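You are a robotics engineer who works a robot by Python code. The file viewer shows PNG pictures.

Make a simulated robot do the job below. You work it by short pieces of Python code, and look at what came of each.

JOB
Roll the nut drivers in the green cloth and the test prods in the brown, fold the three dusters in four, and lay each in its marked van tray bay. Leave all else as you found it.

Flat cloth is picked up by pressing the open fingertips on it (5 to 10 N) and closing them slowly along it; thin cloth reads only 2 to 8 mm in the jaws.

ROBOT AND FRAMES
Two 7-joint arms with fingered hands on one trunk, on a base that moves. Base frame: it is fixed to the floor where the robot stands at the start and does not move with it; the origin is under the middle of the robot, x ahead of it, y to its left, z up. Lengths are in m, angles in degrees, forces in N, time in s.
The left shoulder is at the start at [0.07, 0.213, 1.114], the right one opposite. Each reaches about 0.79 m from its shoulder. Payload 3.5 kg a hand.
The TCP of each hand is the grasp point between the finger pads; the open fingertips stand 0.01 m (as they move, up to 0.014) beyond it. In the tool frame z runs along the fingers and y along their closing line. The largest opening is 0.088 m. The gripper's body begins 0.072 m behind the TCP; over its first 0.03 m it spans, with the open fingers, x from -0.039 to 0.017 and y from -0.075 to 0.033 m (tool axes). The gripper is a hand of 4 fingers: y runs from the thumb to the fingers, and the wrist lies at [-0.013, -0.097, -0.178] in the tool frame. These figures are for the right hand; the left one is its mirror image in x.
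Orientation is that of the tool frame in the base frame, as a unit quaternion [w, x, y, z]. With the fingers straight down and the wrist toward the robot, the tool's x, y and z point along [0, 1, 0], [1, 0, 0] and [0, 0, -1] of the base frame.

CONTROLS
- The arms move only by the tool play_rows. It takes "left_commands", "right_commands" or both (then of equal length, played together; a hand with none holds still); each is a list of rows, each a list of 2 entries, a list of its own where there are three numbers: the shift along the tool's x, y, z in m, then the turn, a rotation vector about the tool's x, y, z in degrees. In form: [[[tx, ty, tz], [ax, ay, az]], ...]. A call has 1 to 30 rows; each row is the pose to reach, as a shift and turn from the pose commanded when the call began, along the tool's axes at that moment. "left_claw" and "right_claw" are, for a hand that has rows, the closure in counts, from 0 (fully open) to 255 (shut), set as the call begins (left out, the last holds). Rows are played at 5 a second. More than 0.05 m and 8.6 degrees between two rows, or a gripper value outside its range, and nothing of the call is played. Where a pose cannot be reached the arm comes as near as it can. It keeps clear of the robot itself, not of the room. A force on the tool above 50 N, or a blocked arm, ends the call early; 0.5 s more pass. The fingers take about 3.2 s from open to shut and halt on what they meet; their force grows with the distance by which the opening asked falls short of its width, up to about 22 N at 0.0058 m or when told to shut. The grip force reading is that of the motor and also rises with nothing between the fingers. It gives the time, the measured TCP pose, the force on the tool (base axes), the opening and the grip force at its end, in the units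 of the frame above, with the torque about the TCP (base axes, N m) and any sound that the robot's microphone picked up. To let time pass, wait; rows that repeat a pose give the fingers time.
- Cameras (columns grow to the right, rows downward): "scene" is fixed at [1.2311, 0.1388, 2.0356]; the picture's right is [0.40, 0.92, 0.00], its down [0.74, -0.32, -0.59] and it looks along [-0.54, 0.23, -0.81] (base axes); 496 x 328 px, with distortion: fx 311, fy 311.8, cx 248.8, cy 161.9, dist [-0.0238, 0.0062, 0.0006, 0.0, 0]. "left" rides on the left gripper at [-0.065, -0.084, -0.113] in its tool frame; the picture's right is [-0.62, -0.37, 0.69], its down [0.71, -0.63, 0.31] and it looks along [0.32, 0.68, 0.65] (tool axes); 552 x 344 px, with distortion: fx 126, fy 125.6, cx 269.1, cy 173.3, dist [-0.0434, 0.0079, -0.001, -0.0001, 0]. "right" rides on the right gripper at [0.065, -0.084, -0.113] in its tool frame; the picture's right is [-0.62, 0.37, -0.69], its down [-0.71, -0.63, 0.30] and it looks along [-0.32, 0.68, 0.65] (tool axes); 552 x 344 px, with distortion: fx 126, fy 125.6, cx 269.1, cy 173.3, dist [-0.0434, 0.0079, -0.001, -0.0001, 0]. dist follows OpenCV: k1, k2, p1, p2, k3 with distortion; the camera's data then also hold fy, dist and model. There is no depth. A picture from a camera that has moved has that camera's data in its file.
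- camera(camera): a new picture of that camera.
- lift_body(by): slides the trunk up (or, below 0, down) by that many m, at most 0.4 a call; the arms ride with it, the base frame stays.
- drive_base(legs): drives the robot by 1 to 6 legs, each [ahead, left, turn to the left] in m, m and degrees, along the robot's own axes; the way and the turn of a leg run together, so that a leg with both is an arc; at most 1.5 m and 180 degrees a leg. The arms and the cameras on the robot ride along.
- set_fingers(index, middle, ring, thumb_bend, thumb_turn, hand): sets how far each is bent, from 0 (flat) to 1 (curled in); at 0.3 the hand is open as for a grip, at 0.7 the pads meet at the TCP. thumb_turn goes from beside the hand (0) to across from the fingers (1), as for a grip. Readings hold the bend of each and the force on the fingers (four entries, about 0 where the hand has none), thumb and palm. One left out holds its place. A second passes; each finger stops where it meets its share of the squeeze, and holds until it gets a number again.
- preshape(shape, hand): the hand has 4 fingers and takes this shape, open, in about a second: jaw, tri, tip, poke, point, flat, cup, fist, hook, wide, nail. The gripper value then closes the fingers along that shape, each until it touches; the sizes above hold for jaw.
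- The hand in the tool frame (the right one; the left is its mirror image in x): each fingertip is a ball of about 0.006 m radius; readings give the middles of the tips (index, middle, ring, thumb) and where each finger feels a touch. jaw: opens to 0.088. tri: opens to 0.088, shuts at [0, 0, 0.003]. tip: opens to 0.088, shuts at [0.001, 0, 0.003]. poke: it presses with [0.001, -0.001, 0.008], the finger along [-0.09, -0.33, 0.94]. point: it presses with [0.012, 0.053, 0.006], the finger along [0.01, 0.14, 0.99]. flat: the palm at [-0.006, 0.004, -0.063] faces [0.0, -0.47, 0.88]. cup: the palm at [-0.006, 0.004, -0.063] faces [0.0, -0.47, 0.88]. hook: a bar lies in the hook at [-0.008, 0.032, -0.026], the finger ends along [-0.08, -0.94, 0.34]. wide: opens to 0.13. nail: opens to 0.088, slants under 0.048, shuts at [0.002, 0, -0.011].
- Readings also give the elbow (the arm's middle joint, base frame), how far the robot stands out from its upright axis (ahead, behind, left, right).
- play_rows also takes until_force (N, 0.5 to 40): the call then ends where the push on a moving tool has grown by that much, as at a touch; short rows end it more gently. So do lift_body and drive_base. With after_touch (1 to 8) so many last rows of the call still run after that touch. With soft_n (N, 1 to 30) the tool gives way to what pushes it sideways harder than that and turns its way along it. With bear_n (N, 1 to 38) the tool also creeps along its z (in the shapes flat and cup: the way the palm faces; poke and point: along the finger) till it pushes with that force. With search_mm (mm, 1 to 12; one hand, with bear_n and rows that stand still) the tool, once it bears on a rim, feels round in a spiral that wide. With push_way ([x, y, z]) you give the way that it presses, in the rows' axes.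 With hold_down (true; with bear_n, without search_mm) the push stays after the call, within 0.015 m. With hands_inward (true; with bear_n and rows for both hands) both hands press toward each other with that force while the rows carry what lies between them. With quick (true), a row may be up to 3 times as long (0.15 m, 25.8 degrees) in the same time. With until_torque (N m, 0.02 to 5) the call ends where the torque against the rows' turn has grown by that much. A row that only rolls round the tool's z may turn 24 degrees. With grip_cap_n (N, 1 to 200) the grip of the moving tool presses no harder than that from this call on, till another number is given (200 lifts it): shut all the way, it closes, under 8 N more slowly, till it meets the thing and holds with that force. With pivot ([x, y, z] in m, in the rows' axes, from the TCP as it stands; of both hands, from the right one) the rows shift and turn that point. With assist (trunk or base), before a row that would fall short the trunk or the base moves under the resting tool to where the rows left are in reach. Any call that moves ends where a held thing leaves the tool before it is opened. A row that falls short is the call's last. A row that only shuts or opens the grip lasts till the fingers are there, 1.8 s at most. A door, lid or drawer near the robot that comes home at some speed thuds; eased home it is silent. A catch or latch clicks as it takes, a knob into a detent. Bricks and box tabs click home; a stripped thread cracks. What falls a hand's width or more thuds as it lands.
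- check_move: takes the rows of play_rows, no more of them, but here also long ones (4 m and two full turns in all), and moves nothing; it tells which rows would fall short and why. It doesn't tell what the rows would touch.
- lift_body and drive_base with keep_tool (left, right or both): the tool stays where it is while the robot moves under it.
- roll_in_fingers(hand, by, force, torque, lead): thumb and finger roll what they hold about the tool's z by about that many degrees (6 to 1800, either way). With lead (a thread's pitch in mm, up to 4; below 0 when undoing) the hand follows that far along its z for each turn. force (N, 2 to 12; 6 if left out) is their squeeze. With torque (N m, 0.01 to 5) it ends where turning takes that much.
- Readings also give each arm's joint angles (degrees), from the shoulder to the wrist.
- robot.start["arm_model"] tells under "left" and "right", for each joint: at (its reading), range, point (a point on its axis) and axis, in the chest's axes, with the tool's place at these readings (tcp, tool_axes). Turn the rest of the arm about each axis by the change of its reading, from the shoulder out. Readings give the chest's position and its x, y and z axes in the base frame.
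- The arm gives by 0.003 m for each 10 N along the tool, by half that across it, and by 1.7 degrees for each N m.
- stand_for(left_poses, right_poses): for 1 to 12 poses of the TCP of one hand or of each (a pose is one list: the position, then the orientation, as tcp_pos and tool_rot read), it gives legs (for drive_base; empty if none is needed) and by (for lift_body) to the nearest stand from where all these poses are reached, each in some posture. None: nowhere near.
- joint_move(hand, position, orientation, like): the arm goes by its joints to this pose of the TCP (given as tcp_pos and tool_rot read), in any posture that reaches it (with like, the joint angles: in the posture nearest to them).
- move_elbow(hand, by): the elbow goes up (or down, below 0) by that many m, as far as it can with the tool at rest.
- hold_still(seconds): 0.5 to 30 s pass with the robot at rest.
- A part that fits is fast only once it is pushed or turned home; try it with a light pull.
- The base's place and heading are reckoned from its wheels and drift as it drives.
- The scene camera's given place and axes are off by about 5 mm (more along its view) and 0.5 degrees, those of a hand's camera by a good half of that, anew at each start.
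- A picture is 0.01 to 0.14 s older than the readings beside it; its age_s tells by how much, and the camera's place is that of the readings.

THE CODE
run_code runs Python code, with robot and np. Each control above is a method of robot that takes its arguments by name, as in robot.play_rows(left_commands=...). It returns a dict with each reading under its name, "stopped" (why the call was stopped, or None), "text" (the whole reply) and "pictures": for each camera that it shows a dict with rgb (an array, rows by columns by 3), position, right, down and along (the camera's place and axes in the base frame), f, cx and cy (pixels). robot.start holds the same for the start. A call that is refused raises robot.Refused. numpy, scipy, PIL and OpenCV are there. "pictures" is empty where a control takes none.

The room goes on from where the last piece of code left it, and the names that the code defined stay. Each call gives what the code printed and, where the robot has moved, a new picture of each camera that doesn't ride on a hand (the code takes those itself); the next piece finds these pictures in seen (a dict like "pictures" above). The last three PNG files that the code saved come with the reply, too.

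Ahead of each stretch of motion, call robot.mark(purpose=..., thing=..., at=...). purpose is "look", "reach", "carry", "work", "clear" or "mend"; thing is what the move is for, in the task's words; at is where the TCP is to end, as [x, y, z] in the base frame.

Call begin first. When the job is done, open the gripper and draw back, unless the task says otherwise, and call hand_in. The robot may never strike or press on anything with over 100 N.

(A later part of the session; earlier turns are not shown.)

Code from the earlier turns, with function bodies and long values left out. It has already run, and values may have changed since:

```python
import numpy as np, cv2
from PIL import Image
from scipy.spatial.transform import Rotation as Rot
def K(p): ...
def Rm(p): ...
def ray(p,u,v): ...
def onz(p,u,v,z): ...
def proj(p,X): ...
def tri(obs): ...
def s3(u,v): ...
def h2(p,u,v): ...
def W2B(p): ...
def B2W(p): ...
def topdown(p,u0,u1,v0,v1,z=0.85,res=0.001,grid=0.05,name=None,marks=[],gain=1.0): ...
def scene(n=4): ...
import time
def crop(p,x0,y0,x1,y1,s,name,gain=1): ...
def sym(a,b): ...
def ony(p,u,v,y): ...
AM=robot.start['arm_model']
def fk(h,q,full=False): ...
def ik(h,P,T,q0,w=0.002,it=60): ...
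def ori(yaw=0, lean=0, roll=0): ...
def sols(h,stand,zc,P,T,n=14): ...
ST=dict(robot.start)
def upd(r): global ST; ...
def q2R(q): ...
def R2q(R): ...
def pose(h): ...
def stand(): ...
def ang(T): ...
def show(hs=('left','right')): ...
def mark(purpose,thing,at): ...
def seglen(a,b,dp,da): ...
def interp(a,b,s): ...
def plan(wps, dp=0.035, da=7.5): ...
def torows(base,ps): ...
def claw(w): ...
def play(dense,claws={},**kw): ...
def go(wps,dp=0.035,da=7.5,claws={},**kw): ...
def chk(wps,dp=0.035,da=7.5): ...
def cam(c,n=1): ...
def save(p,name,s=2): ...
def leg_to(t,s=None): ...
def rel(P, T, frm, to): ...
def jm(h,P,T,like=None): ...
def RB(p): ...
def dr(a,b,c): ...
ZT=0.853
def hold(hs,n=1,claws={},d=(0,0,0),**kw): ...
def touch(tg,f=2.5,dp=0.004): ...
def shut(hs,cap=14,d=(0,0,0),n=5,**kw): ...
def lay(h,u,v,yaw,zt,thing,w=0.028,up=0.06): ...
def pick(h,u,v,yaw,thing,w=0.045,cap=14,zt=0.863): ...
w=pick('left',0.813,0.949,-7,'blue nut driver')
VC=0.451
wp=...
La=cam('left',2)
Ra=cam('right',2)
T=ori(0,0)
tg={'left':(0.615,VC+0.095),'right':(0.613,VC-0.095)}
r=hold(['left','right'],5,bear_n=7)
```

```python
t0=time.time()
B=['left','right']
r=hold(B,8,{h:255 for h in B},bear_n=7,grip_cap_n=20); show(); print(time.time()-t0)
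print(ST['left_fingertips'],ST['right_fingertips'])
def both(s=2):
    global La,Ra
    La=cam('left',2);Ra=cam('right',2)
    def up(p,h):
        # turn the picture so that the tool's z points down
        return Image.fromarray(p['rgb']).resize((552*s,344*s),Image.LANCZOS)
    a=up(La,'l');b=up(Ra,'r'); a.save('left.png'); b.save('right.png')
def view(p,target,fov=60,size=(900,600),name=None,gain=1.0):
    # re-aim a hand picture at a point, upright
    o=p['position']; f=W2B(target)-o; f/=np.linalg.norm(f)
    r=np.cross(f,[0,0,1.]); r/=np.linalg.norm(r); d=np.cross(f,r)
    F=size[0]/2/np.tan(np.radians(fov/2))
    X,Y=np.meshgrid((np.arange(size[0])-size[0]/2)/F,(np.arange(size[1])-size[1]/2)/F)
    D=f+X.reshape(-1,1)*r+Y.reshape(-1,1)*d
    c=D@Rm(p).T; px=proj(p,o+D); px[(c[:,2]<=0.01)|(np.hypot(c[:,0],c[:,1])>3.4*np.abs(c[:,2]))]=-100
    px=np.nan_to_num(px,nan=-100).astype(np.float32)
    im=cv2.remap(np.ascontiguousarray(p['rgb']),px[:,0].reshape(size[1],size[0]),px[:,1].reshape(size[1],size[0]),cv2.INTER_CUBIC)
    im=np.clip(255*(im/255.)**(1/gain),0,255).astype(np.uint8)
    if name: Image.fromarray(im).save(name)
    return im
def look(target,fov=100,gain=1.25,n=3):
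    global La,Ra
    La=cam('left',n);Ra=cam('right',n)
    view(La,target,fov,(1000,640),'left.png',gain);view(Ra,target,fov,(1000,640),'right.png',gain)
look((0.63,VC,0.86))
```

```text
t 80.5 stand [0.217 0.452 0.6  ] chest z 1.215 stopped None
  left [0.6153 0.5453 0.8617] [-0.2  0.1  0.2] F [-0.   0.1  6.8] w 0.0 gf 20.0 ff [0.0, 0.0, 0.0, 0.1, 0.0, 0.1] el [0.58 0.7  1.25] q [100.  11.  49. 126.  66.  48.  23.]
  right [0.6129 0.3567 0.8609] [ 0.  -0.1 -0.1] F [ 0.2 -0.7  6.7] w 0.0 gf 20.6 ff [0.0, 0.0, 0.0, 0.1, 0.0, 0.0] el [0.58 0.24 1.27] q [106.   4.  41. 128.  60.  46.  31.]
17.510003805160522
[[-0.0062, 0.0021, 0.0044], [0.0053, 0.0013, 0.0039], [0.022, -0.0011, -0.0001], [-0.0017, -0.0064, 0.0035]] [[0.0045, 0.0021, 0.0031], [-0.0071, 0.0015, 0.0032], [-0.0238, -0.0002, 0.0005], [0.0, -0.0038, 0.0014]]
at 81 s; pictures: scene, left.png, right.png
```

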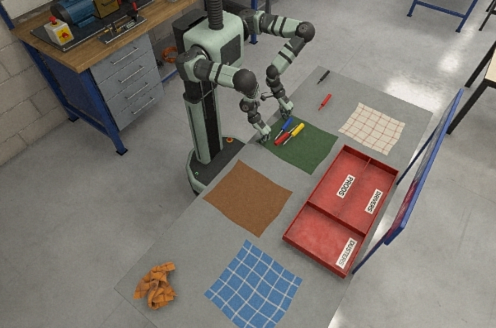

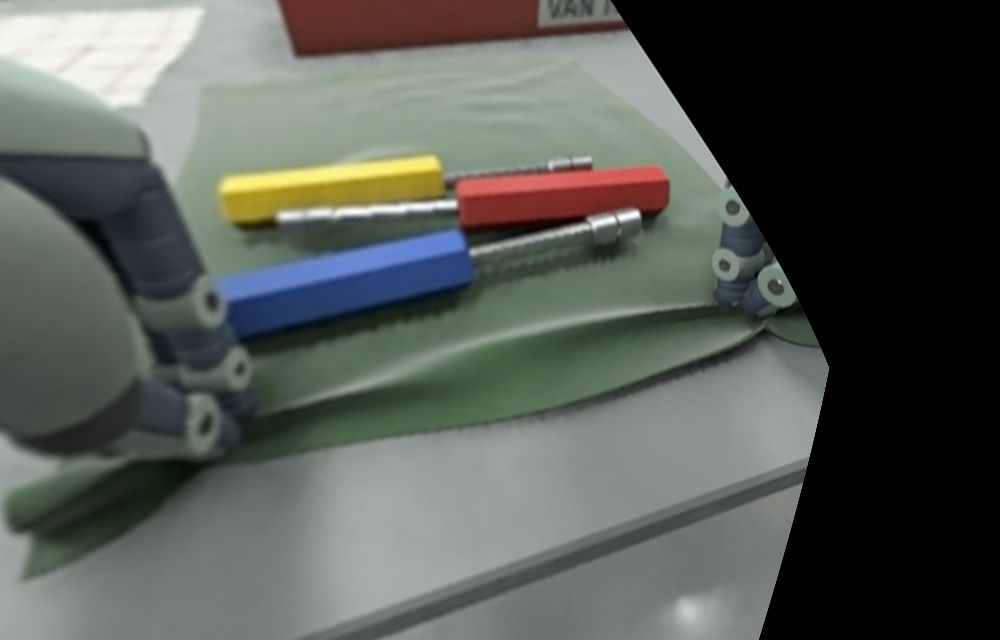

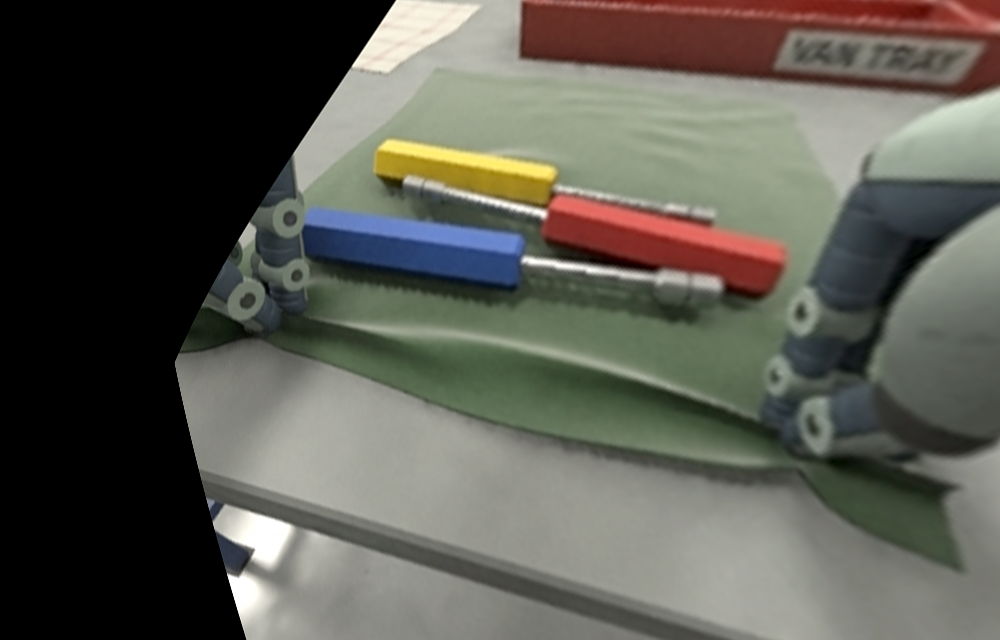

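```python
def go2(pts,vl,vr,dp=0.012,da=6,claws={},rolls=0,**kw):
    # pts: list of (u,z,lean)
    return go({'left':[((u,vl,z),ori(0,l,-rolls)) for u,z,l in pts],'right':[((u,vr,z),ori(0,l,rolls)) for u,z,l in pts]},dp=dp,da=da,claws=claws,**kw)
VL,VR=0.5455,0.3567
mark('work','green cloth',(0.74,VL,0.89))
t0=time.time()
go2([(0.617,0.878,0),(0.63,0.897,0),(0.655,0.908,0)],VL,VR); show(); print(time.time()-t0)
look((0.66,VC,0.87))
```

```text
t 83.1 stand [0.217 0.452 0.6  ] chest z 1.2149 stopped None
  left [0.6543 0.5459 0.9049] [ 0.2 -0.  -0.3] F [ 0.1 -1.4 -0.1] w 0.0 gf 20.3 ff [0.0, 0.0, 0.0, 0.0, 0.1, 0.1] el [0.56 0.73 1.29] q [108.  17.  52. 124.  62.  39.  14.]
  right [0.6547 0.3559 0.9054] [0. 0. 0.] F [-0.1  1.5 -0.2] w 0.0 gf 20.0 ff [0.0, 0.0, 0.0, 0.0, 0.0, 0.0] el [0.57 0.2  1.32] q [115.  11.  43. 126.  54.  37.  18.]
11.194614887237549
at 85 s; pictures: scene, left.png, right.png
```

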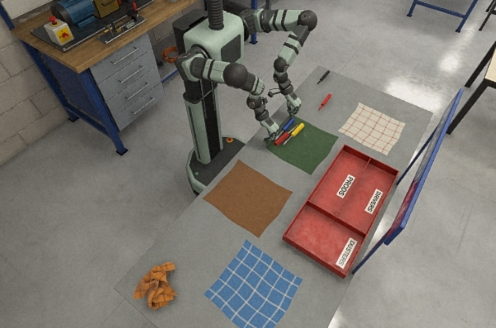

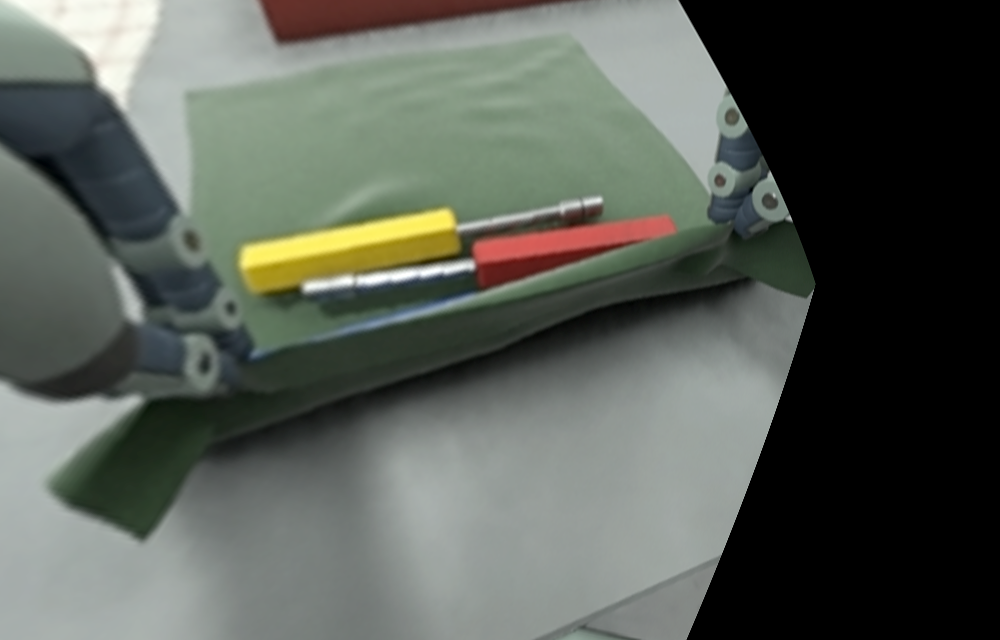

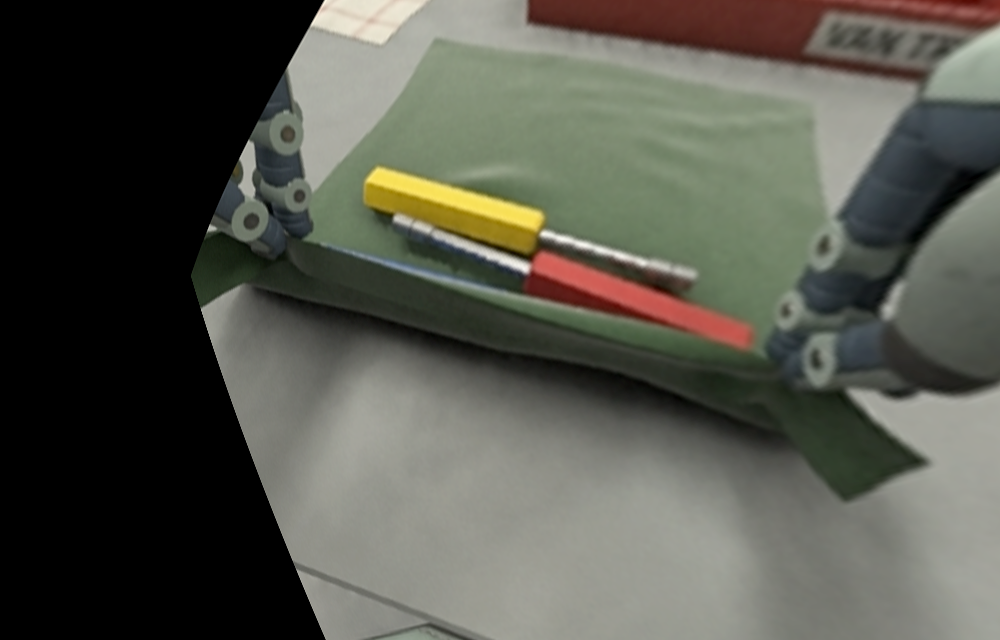

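```python
topdown(La,0.6,0.95,0.28,0.62,z=0.865,res=0.0005,name='a.png');
def wp2(pts,vl,vr,rolls=0): return {'left':[((u,vl,z),ori(0,l,-rolls)) for u,z,l in pts],'right':[((u,vr,z),ori(0,l,rolls)) for u,z,l in pts]}
print(chk(wp2([(0.69,0.905,20),(0.725,0.893,40),(0.76,0.88,60),(0.76,0.88,75)],VL,VR)))
for l in (40,60,75):
    for x in sols('left',stand(),1.215,(0.74,VL,0.885),ori(0,l))[:3]: print(l,x)
```

```text
left hand would fall short: row 9, 10, 11 (row 9: the arm is stretched; short by 0.009 m and 5.0 degrees; no clear posture reaches the last pose from here; it does with the base 0.1 m ahead and 0.0 to the left and the trunk moved by -0.15; with assist the robot looks for a place from which the rows are in reach)
right hand would fall short: row 9, 10, 11 (row 9: the arm is stretched; short by 0.006 m and 3.0 degrees; no clear posture reaches the last pose from here; it does with the base 0.1 m ahead and 0.0 to the left and the trunk moved by -0.15; with assist the robot looks for a place from which the rows are in reach)
left fingertips at the last pose, as now bent (base frame): [[0.366, 0.855, 0.877], [0.36, 0.865, 0.879], [0.354, 0.881, 0.881], [0.363, 0.859, 0.885]]
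right fingertips at the last pose, as now bent (base frame): [[0.459, 0.703, 0.877], [0.465, 0.691, 0.877], [0.476, 0.679, 0.88], [0.461, 0.698, 0.883]]
40 (24, array([ 97.,   1.,  47.,  53.,  59., -33., -33.]), array([0.58, 0.65, 1.23]))
40 (24, array([ 99.,   1.,  44.,  55.,  56., -35., -30.]), array([0.58, 0.65, 1.24]))
40 (19, array([105.,  -4.,  26.,  63.,  32., -42., -11.]), array([0.57, 0.63, 1.27]))
60 (9, array([ 80., -11.,   2.,  11.,   0., -91.,  10.]), array([0.56, 0.61, 1.14]))
60 (9, array([ 80., -11.,   2.,  11.,  -0., -91.,  10.]), array([0.56, 0.61, 1.14]))
60 (9, array([ 80., -11.,   2.,  11.,   0., -91.,  10.]), array([0.56, 0.61, 1.14]))
at 87 s; pictures: scene, a.png
```

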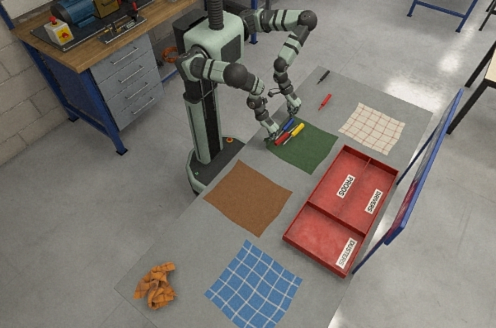

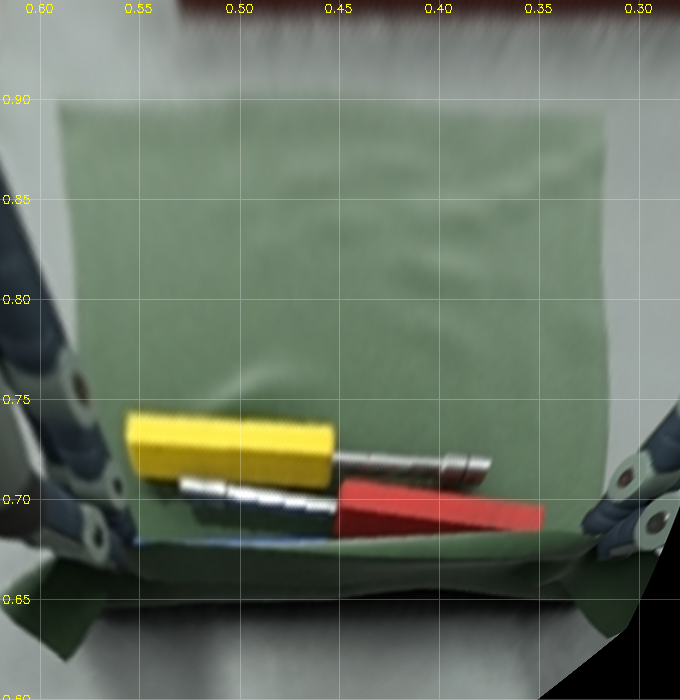

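```python
go2([(0.685,0.905,15),(0.71,0.897,28),(0.732,0.888,38)],VL,VR); show()
look((0.71,VC,0.87))
Sa=cam('scene',3); crop(Sa,240,90,360,190,8,'c.png',1.3)
```

```text
t 92.2 stand [0.217 0.452 0.6  ] chest z 1.2149 stopped None
  left [0.7324 0.5461 0.8876] [ 0.3 38.2  0.2] F [-0.  -2.   0.4] w 0.0 gf 19.8 ff [0.0, 0.1, 0.1, 0.0, 0.0, 0.1] el [0.58 0.67 1.25] q [100.   6.  50.  64.  59. -26. -28.]
  right [0.7321 0.3573 0.8873] [ 0.2 38.   0.1] F [1.6 2.3 0.5] w 0.0 gf 19.8 ff [0.1, 0.1, 0.0, 0.1, 0.1, 0.0] el [0.58 0.23 1.27] q [105.   5.  41.  70.  48. -30. -19.]
at 93 s; pictures: scene, left.png, right.png, c.png
```

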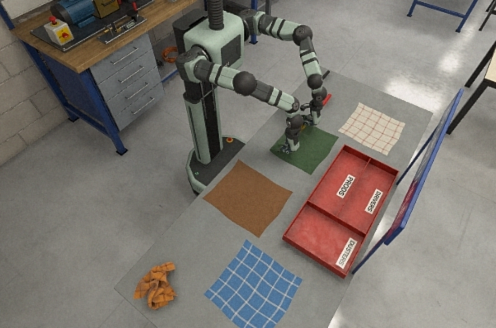

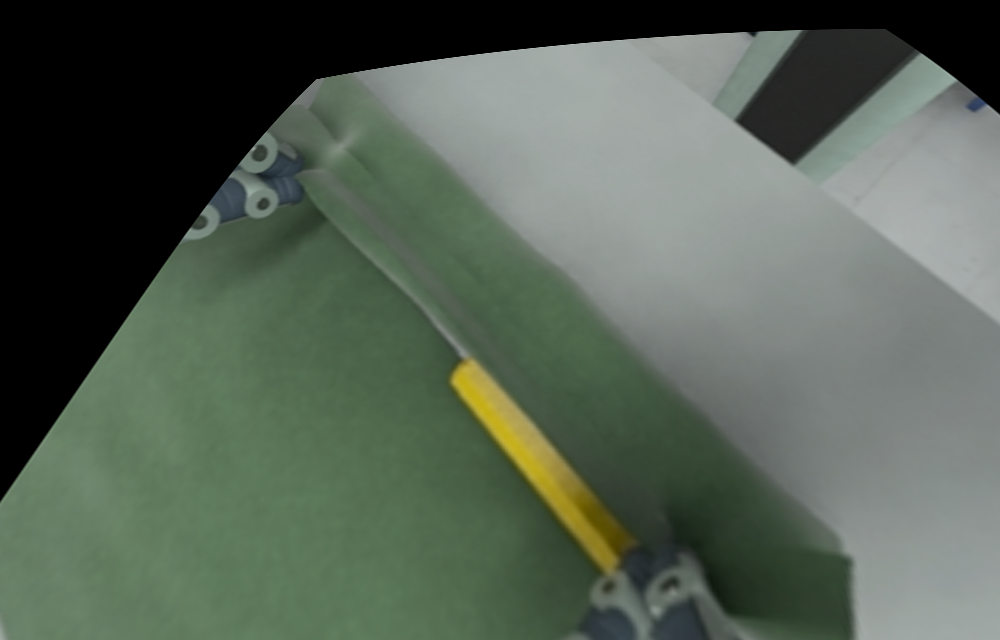

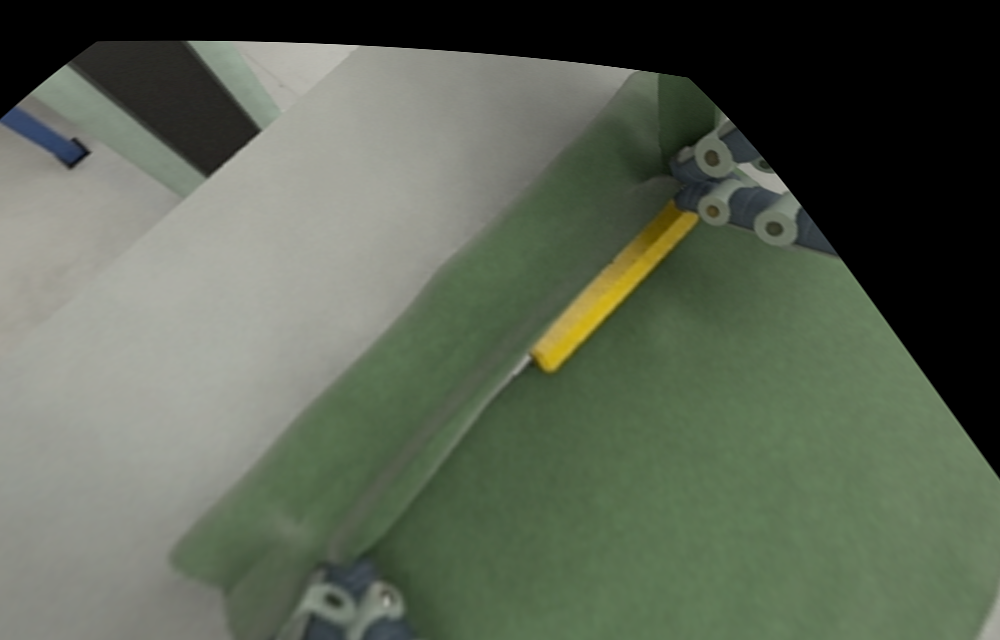

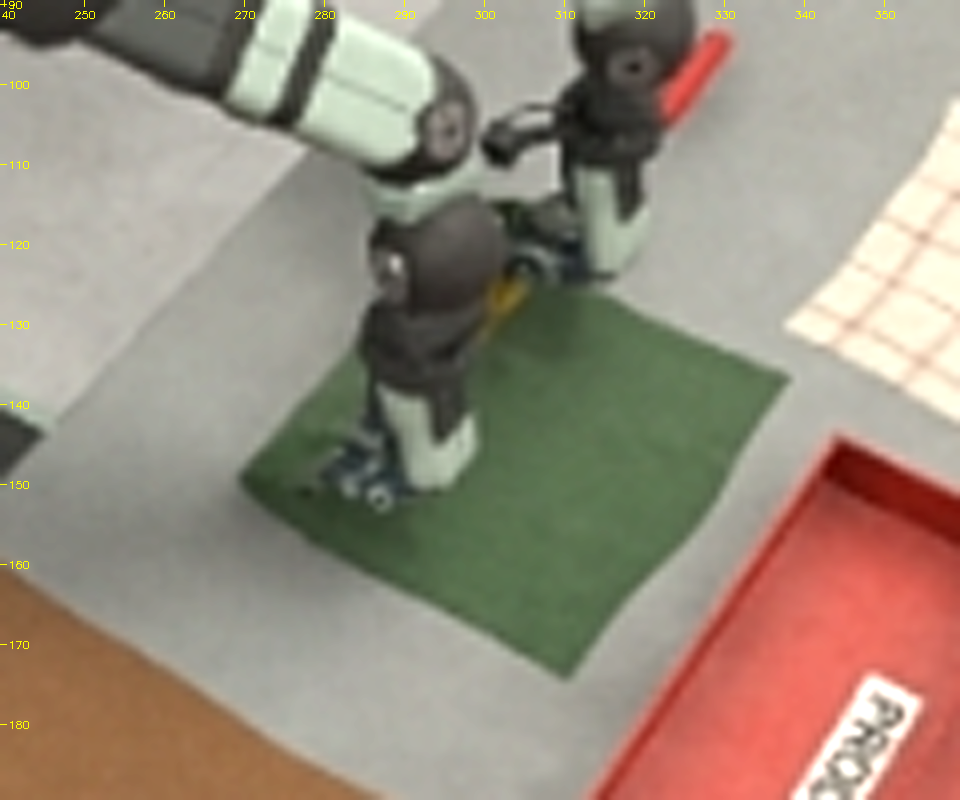

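```python
def maps(u0,u1,v0,v1,z,res=0.0005,gain=1.2,name='a.png',cams=None,marks=None):
    mk=[pose('left')[0],pose('right')[0]] if marks is None else marks
    ims=[]
    for p in (cams or [La,Ra]):
        topdown(p,u0,u1,v0,v1,z=z,res=res,name='_t.jpg',marks=mk,gain=gain); ims.append(np.array(Image.open('_t.jpg')))
    Image.fromarray(np.concatenate(ims,1)).save(name)
maps(0.6,0.95,0.27,0.63,0.868)
save(La,'left.png');save(Ra,'right.png')
```

```text
at 93 s; pictures: a.png, left.png, right.png
```

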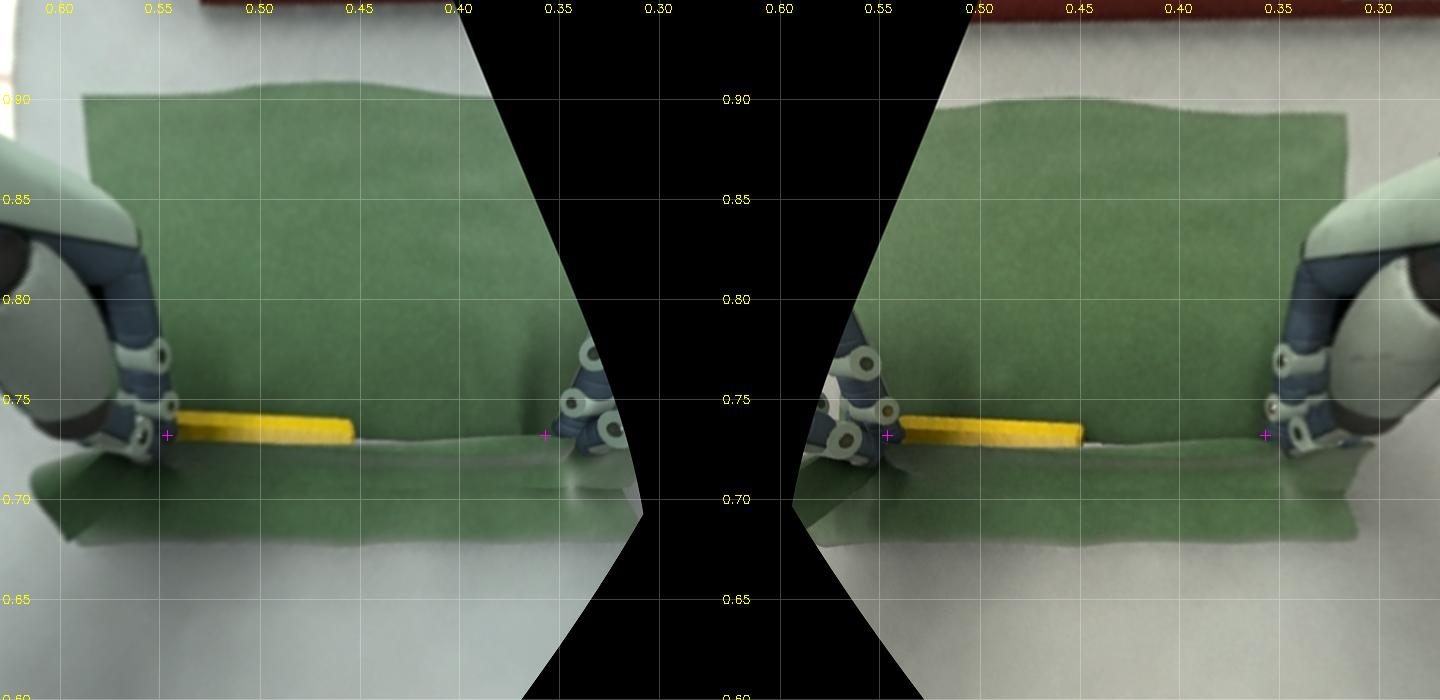

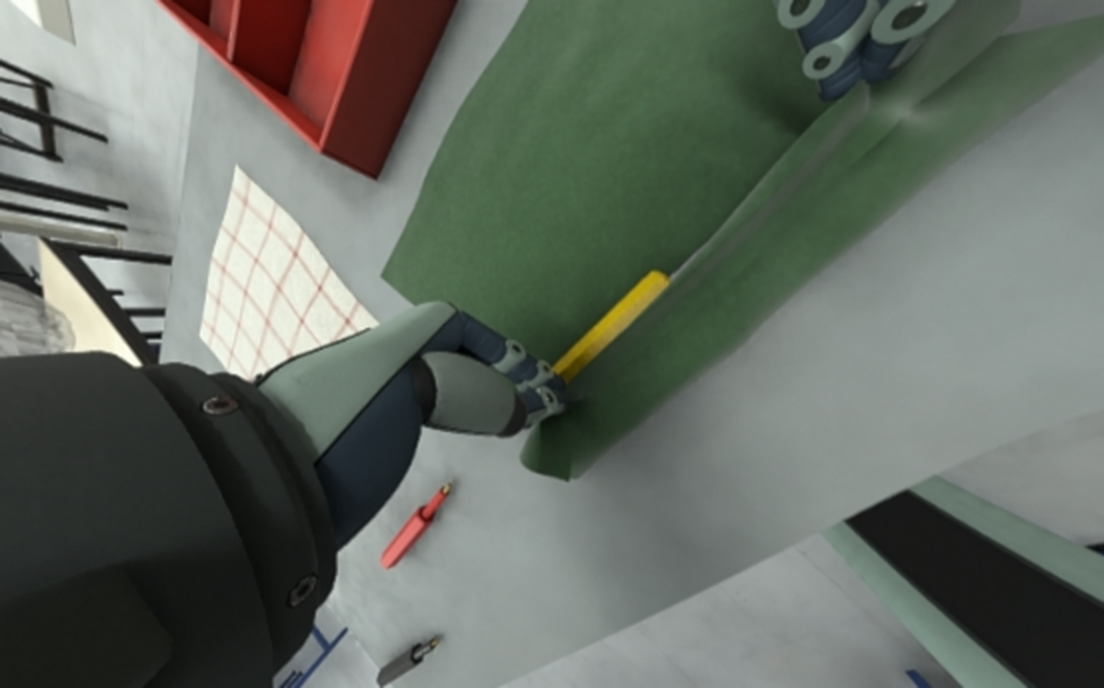

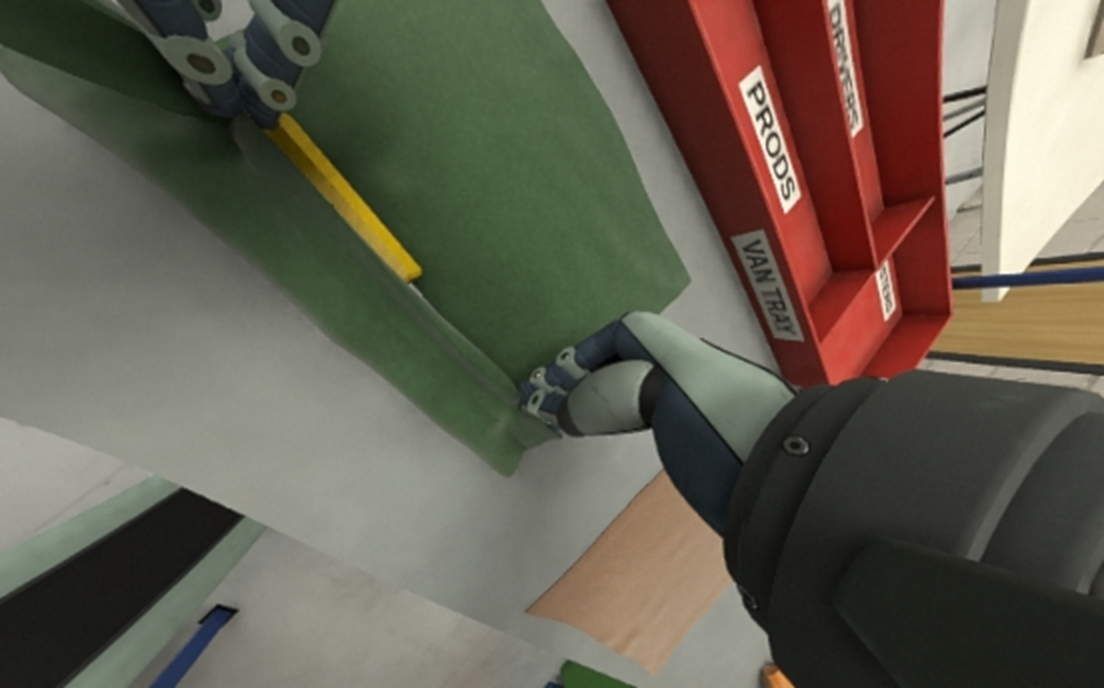

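```python
go2([(0.748,0.884,42),(0.755,0.878,44)],VL,VR,dp=0.008); show()
look((0.71,VC,0.87)); maps(0.62,0.85,0.27,0.63,0.868,name='a.png')
hold(B,4,{h:claw(0.025) for h in B}); show()
La=cam('left',2);Ra=cam('right',2); maps(0.62,0.85,0.27,0.63,0.868,name='b.png'); save(Ra,'right.png')
```

```text
t 94.2 stand [0.217 0.452 0.6  ] chest z 1.2152 stopped None
  left [0.756  0.5446 0.8787] [-0.4 43.8 -0.3] F [ 0.1 -1.5  0.7] w 0.0 gf 20.2 ff [0.0, 0.0, 0.0, 0.1, 0.0, 0.0] el [0.58 0.61 1.21] q [ 93.  -7.  36.  37.  57. -48. -36.]
  right [0.7556 0.357  0.8783] [-0.3 44.1  0.1] F [2.1 2.  0.7] w 0.0 gf 20.0 ff [0.0, 0.0, 0.0, 0.0, 0.0, 0.0] el [0.58 0.28 1.23] q [ 97.  -4.  31.  47.  47. -49. -25.]
t 96.4 stand [0.217 0.452 0.6  ] chest z 1.2152 stopped None
  left [0.7561 0.5457 0.8794] [-0.4 43.7 -0.2] F [ 0.2 -0.3  0.2] w 0.0257 gf 0.1 ff [0.0, 0.0, 0.0, 0.1, 0.0, 0.0] el [0.58 0.61 1.21] q [ 94.  -7.  36.  38.  58. -48. -36.]
  right [0.7544 0.3563 0.878 ] [-0.3 44.1  0.1] F [1.9 0.5 0.7] w 0.0238 gf 0.1 ff [0.1, 0.0, 0.1, 0.0, 0.0, 0.1] el [0.58 0.28 1.23] q [ 98.  -4.  32.  48.  47. -48. -25.]
at 96 s; pictures: scene, a.png, b.png, right.png
```

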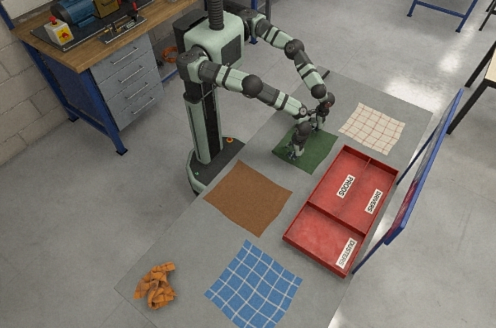

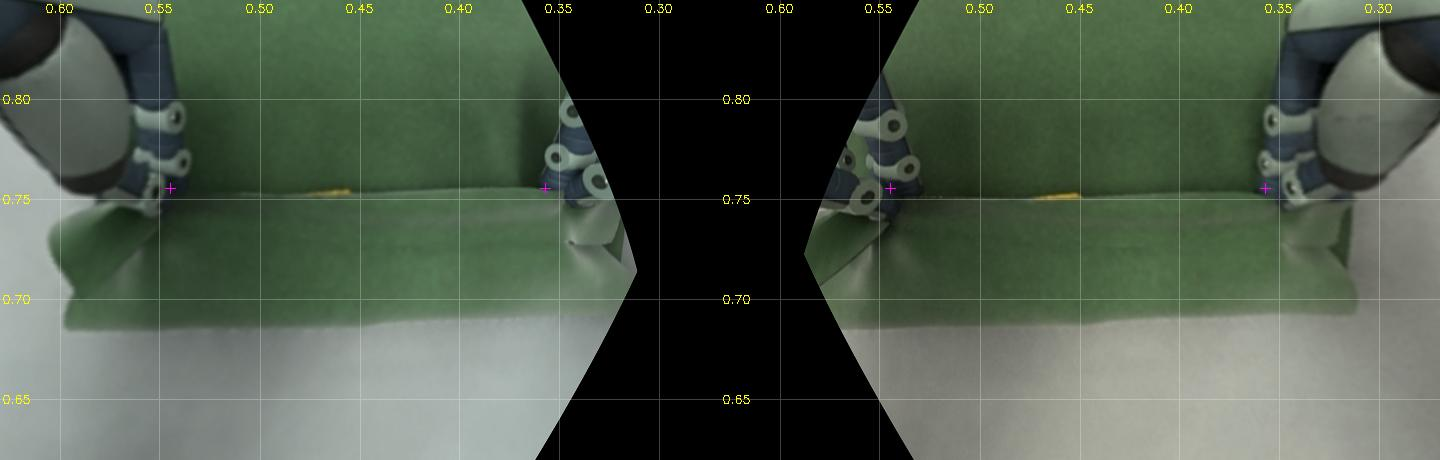

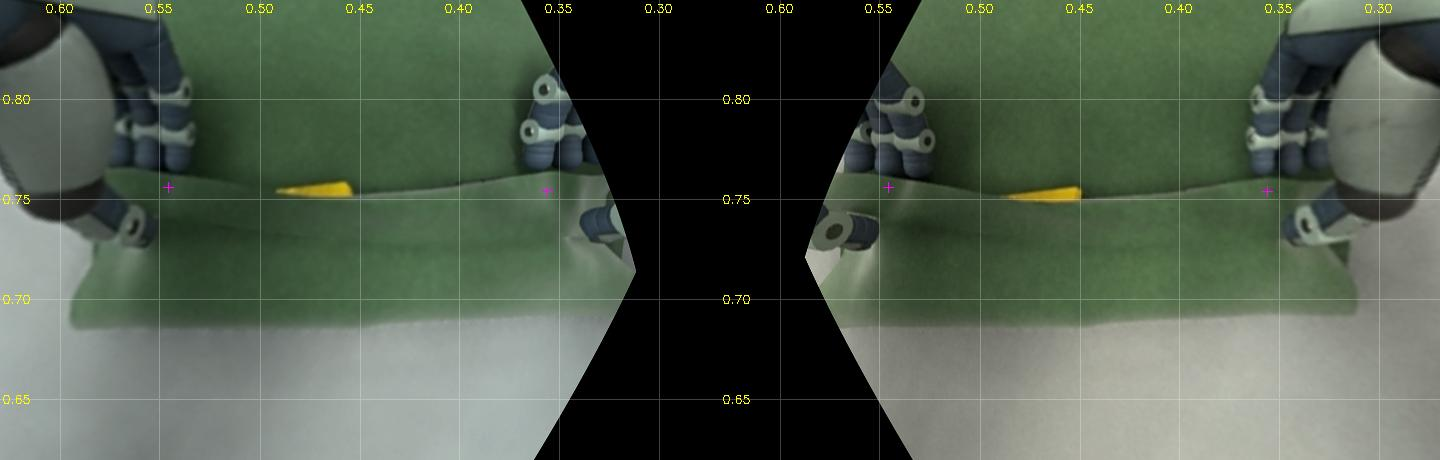

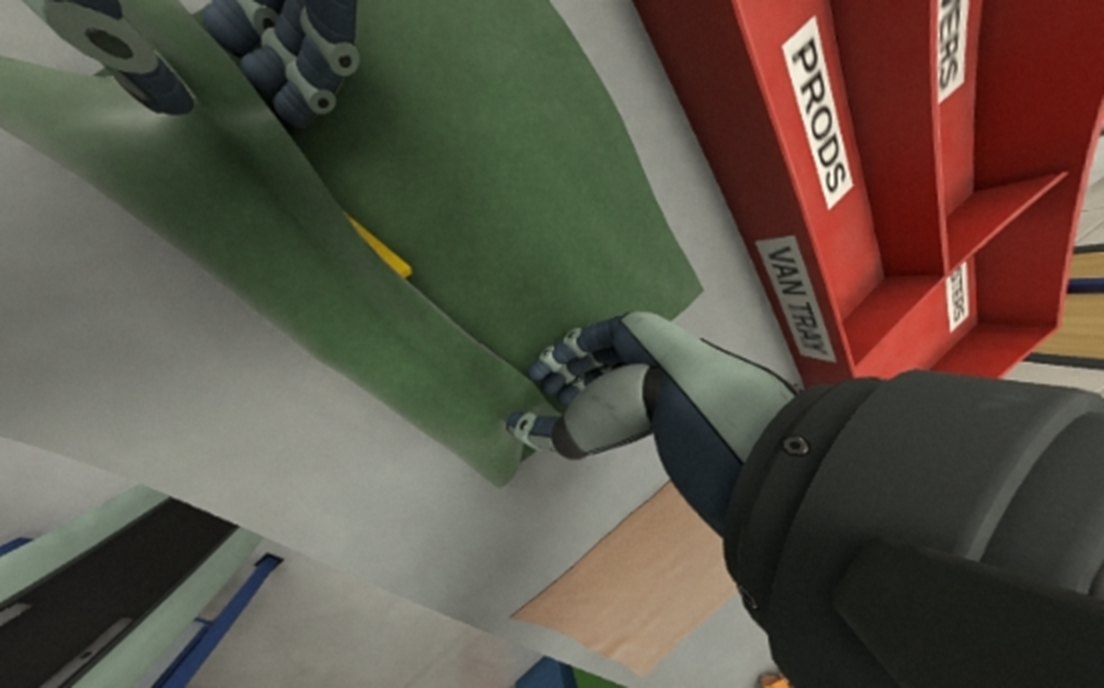

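```python
mark('reach','green roll',(0.72,VC+0.09,0.88))
go2([(0.772,0.892,42),(0.775,0.915,30),(0.745,0.93,10)],VL,VR,dp=0.015,da=7); show()
look((0.72,VC,0.87)); maps(0.62,0.85,0.27,0.63,0.875,name='a.png')
Sa=cam('scene',3); crop(Sa,240,90,360,190,8,'c.png',1.3)
```

```text
t 98.4 stand [0.217 0.452 0.6  ] chest z 1.2141 stopped None
  left [0.7435 0.5455 0.93  ] [ 0.1  9.8 -0.1] F [ 0.2 -0.1  0.2] w 0.0257 gf 0.0 ff [0.0, 0.0, 0.0, 0.0, 0.0, 0.0] el [0.56 0.74 1.29] q [109.  19.  57.  99.  55.  13. -12.]
  right [0.745  0.3568 0.9299] [ 0.3 10.  -0. ] F [0.3 0.4 0. ] w 0.0238 gf 0.0 ff [0.0, 0.1, 0.1, 0.0, 0.1, 0.1] el [0.56 0.18 1.32] q [115.  16.  46. 100.  47.  10.  -8.]
at 98 s; pictures: scene, right.png, a.png, c.png
```

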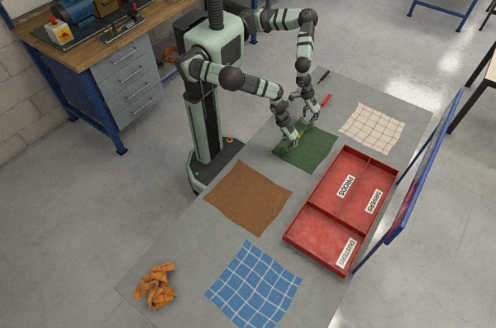

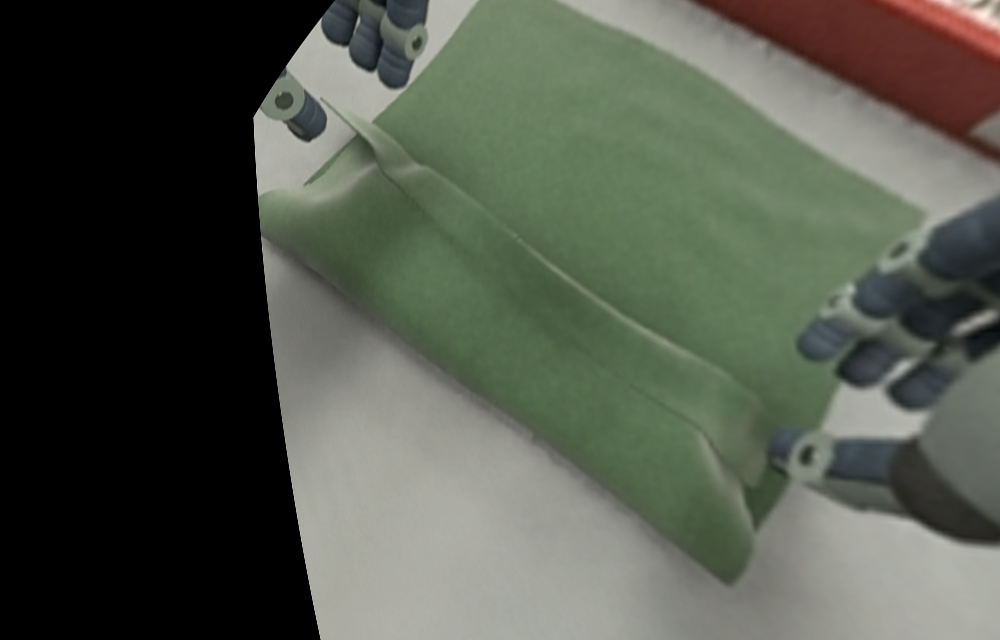

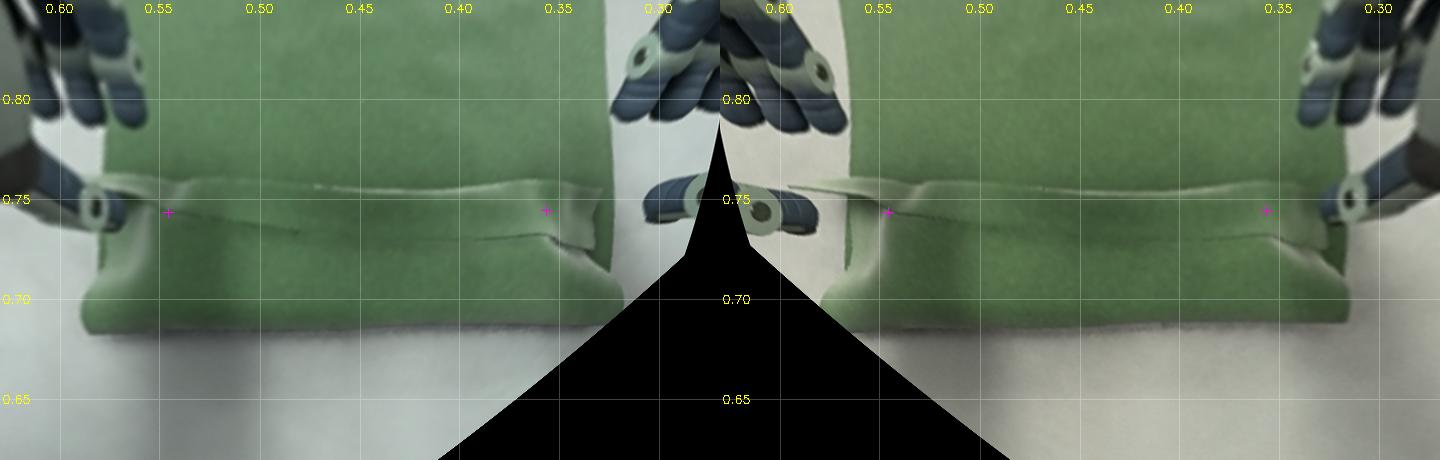

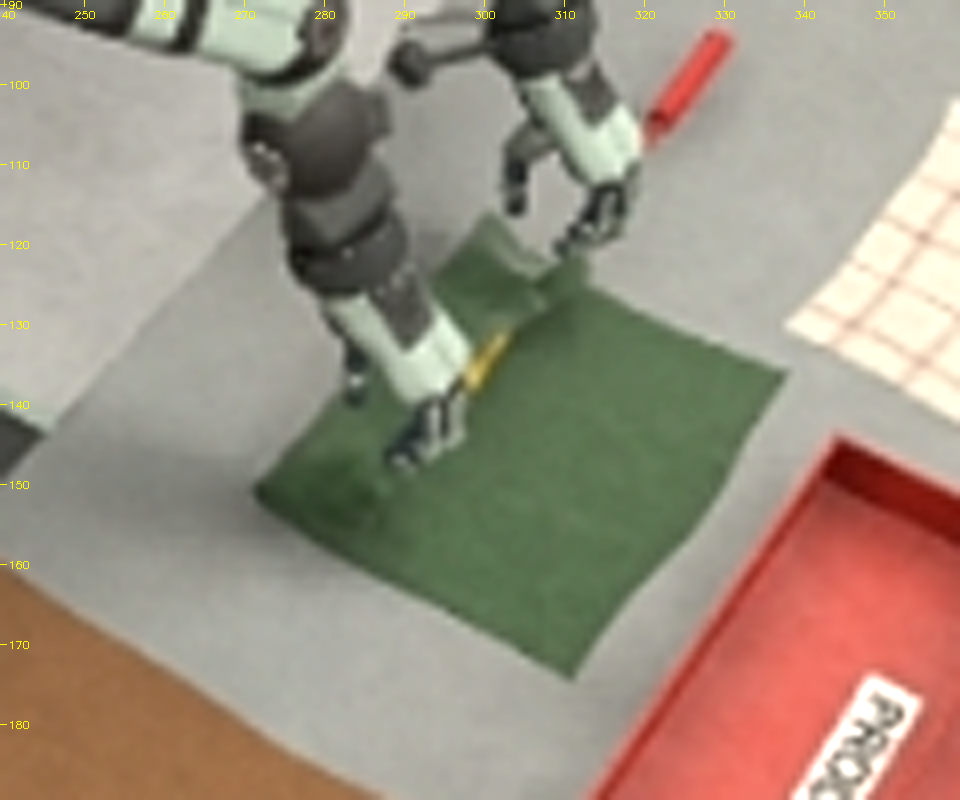

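```python
def track(h,st,zc,poses,q0):
    Rb=Rot.from_euler('z',st[2],degrees=True).as_matrix(); o=np.array([st[0],st[1],zc]); q=np.array(q0,float); rg=np.array(AM[h]['range'])
    for P,T in poses:
        q,e,a=ik(h,Rb.T@(np.array(P)-o),Rb.T@T,q,w=0.01)
        pts=fk(h,q,True)[2]
        print(np.round(P,3),ang(T),'err %.3f %.1f'%(e,a),q.round(),'el',(Rb@pts[3]+o).round(2),'j5',pts[4].round(2))
for ub in (0.32,0.36):
  for zc in (1.215,):
    print(ub,zc)
    track('left',(ub,0.451,0),zc,[((u,0.529,z),ori(0,l,-6)) for u,z,l in [(0.72,0.9,10),(0.69,0.885,0),(0.71,0.865,-10),(0.71,0.865,-20),(0.73,0.87,10),(0.75,0.88,40),(0.76,0.89,60),(0.77,0.89,75),(0.81,0.9,70)]],ST['left_joint angles'])
```

```text
0.32 1.215
[0.72  0.529 0.9  ] [ 0. 10. -6.] err 0.000 0.0 [106.  22.  55. 126.  57.  31.  10.] el [0.66 0.75 1.28] j5 [ 0.34  0.11 -0.05]
[0.69  0.529 0.885] [ 0.  0. -6.] err 0.000 0.0 [103.  11.  50. 134.  68.  50.  34.] el [0.68 0.7  1.26] j5 [ 0.28  0.08 -0.09]
[0.71  0.529 0.865] [  0. -10.  -6.] err 0.000 0.0 [ 96.   2.  44. 129.  82.  63.  53.] el [0.68 0.65 1.22] j5 [ 0.27  0.06 -0.14]
[0.71  0.529 0.865] [  0. -20.  -6.] err 0.003 5.1 [100. -23.  26. 129.  84.  61.  84.] el [0.66 0.53 1.24] j5 [ 0.23  0.05 -0.17]
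[0.73  0.529 0.87 ] [ 0. 10. -6.] err 0.000 0.0 [115.   7.  34. 122.  33.  29.  13.] el [0.67 0.68 1.32] j5 [ 0.35  0.11 -0.08]
[0.75  0.529 0.88 ] [ 0. 40. -6.] err 0.000 0.0 [112.   8.  35.  95.  32. -21.  -1.] el [0.67 0.69 1.3 ] j5 [ 0.45  0.11 -0.07]
[0.76  0.529 0.89 ] [-0. 60. -6.] err 0.000 0.0 [105.  -0.  28.  70.  32. -56.  -6.] el [0.68 0.65 1.27] j5 [ 0.51  0.1  -0.09]
[0.77  0.529 0.89 ] [ 0. 75. -6.] err 0.000 0.0 [ 91.  -8.  15.  42.  22. -86.  -2.] el [0.68 0.61 1.19] j5 [ 0.54  0.1  -0.14]
[0.81  0.529 0.9  ] [ 0. 70. -6.] err 0.000 0.0 [ 86. -10.  10.  25.  15. -93.   2.] el [0.68 0.61 1.17] j5 [ 0.56  0.11 -0.13]
0.36 1.215
[0.72  0.529 0.9  ] [ 0. 10. -6.] err 0.000 0.0 [108.  18.  54. 134.  61.  35.  22.] el [0.71 0.73 1.29] j5 [ 0.3   0.1  -0.05]
[0.69  0.529 0.885] [ 0.  0. -6.] err 0.000 0.0 [104.  -5.  45. 141.  79.  51.  63.] el [0.72 0.62 1.27] j5 [ 0.23  0.06 -0.1 ]
[0.71  0.529 0.865] [  0. -10.  -6.] err 0.001 1.9 [101. -23.  31. 135.  84.  57.  86.] el [0.69 0.53 1.24] j5 [ 0.2   0.05 -0.15]
[0.71  0.529 0.865] [  0. -20.  -6.] err 0.005 11.0 [101. -23.  29. 135.  84.  60.  85.] el [0.69 0.53 1.24] j5 [ 0.21  0.06 -0.16]
[0.73  0.529 0.87 ] [ 0. 10. -6.] err 0.000 0.0 [112.   8.  38. 129.  42.  36.  20.] el [0.71 0.69 1.31] j5 [ 0.31  0.1  -0.08]
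[0.75  0.529 0.88 ] [ 0. 40. -6.] err 0.000 0.0 [111.  14.  41. 105.  38. -13.   1.] el [0.71 0.71 1.3 ] j5 [ 0.42  0.11 -0.07]
[0.76  0.529 0.89 ] [-0. 60. -6.] err 0.000 0.0 [106.   6.  37.  82.  40. -45.  -7.] el [0.72 0.68 1.28] j5 [ 0.48  0.1  -0.09]
[0.77  0.529 0.89 ] [ 0. 75. -6.] err 0.000 0.0 [ 98.  -4.  24.  60.  34. -73. -10.] el [0.72 0.63 1.23] j5 [ 0.51  0.1  -0.13]
[0.81  0.529 0.9  ] [ 0. 70. -6.] err 0.000 0.0 [ 97.  -6.  21.  51.  32. -77. -10.] el [0.72 0.62 1.23] j5 [ 0.53  0.09 -0.11]
at 98 s; pictures: none, as the robot has not moved
```

```python
upd(robot.drive_base(legs=[[0.10,0,0]],keep_tool='both')); show()
VL,VR=VC+0.078,VC-0.078
go2([(0.705,0.915,5),(0.688,0.90,4)],VL,VR,dp=0.008,rolls=6,claws={h:0 for h in B}); 
hold(B,2); show()
look((0.72,VC,0.87)); maps(0.62,0.85,0.27,0.63,0.875,name='a.png')
```

```text
t 101.3 stand [0.321 0.445 0.5  ] chest z 1.2143 stopped None
  left [0.7456 0.5452 0.93  ] [-0.1  9.8  0. ] F [0.  0.  0.1] w 0.0257 gf 0.0 ff [0.0, 0.0, 0.0, 0.0, 0.1, 0.0] el [0.66 0.75 1.31] q [112.  20.  58. 123.  63.  22.   8.]
  right [0.7462 0.3552 0.9309] [ 0.1 10.  -0.2] F [ 0.4 -0.   0.3] w 0.0238 gf 0.1 ff [0.0, 0.1, 0.1, 0.0, 0.0, 0.0] el [0.65 0.18 1.34] q [119.  17.  48. 125.  54.  20.  11.]
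t 104.8 stand [0.321 0.445 0.5  ] chest z 1.2143 stopped None
  left [0.6899 0.528  0.8995] [-0.   4.1 -5.8] F [0.4 0.  0.3] w 0.0818 gf 0.0 ff [0.1, 0.1, 0.0, 0.0, 0.0, 0.0] el [0.67 0.71 1.28] q [107.  13.  54. 135.  66.  42.  30.]
  right [0.6894 0.373  0.8991] [-0.  4.  6.] F [ 0.2 -0.1 -0.4] w 0.0825 gf 0.0 ff [0.0, 0.0, 0.0, 0.1, 0.0, 0.1] el [0.67 0.22 1.31] q [113.   9.  46. 137.  57.  42.  33.]
at 106 s; pictures: scene, left.png, right.png, a.png
```

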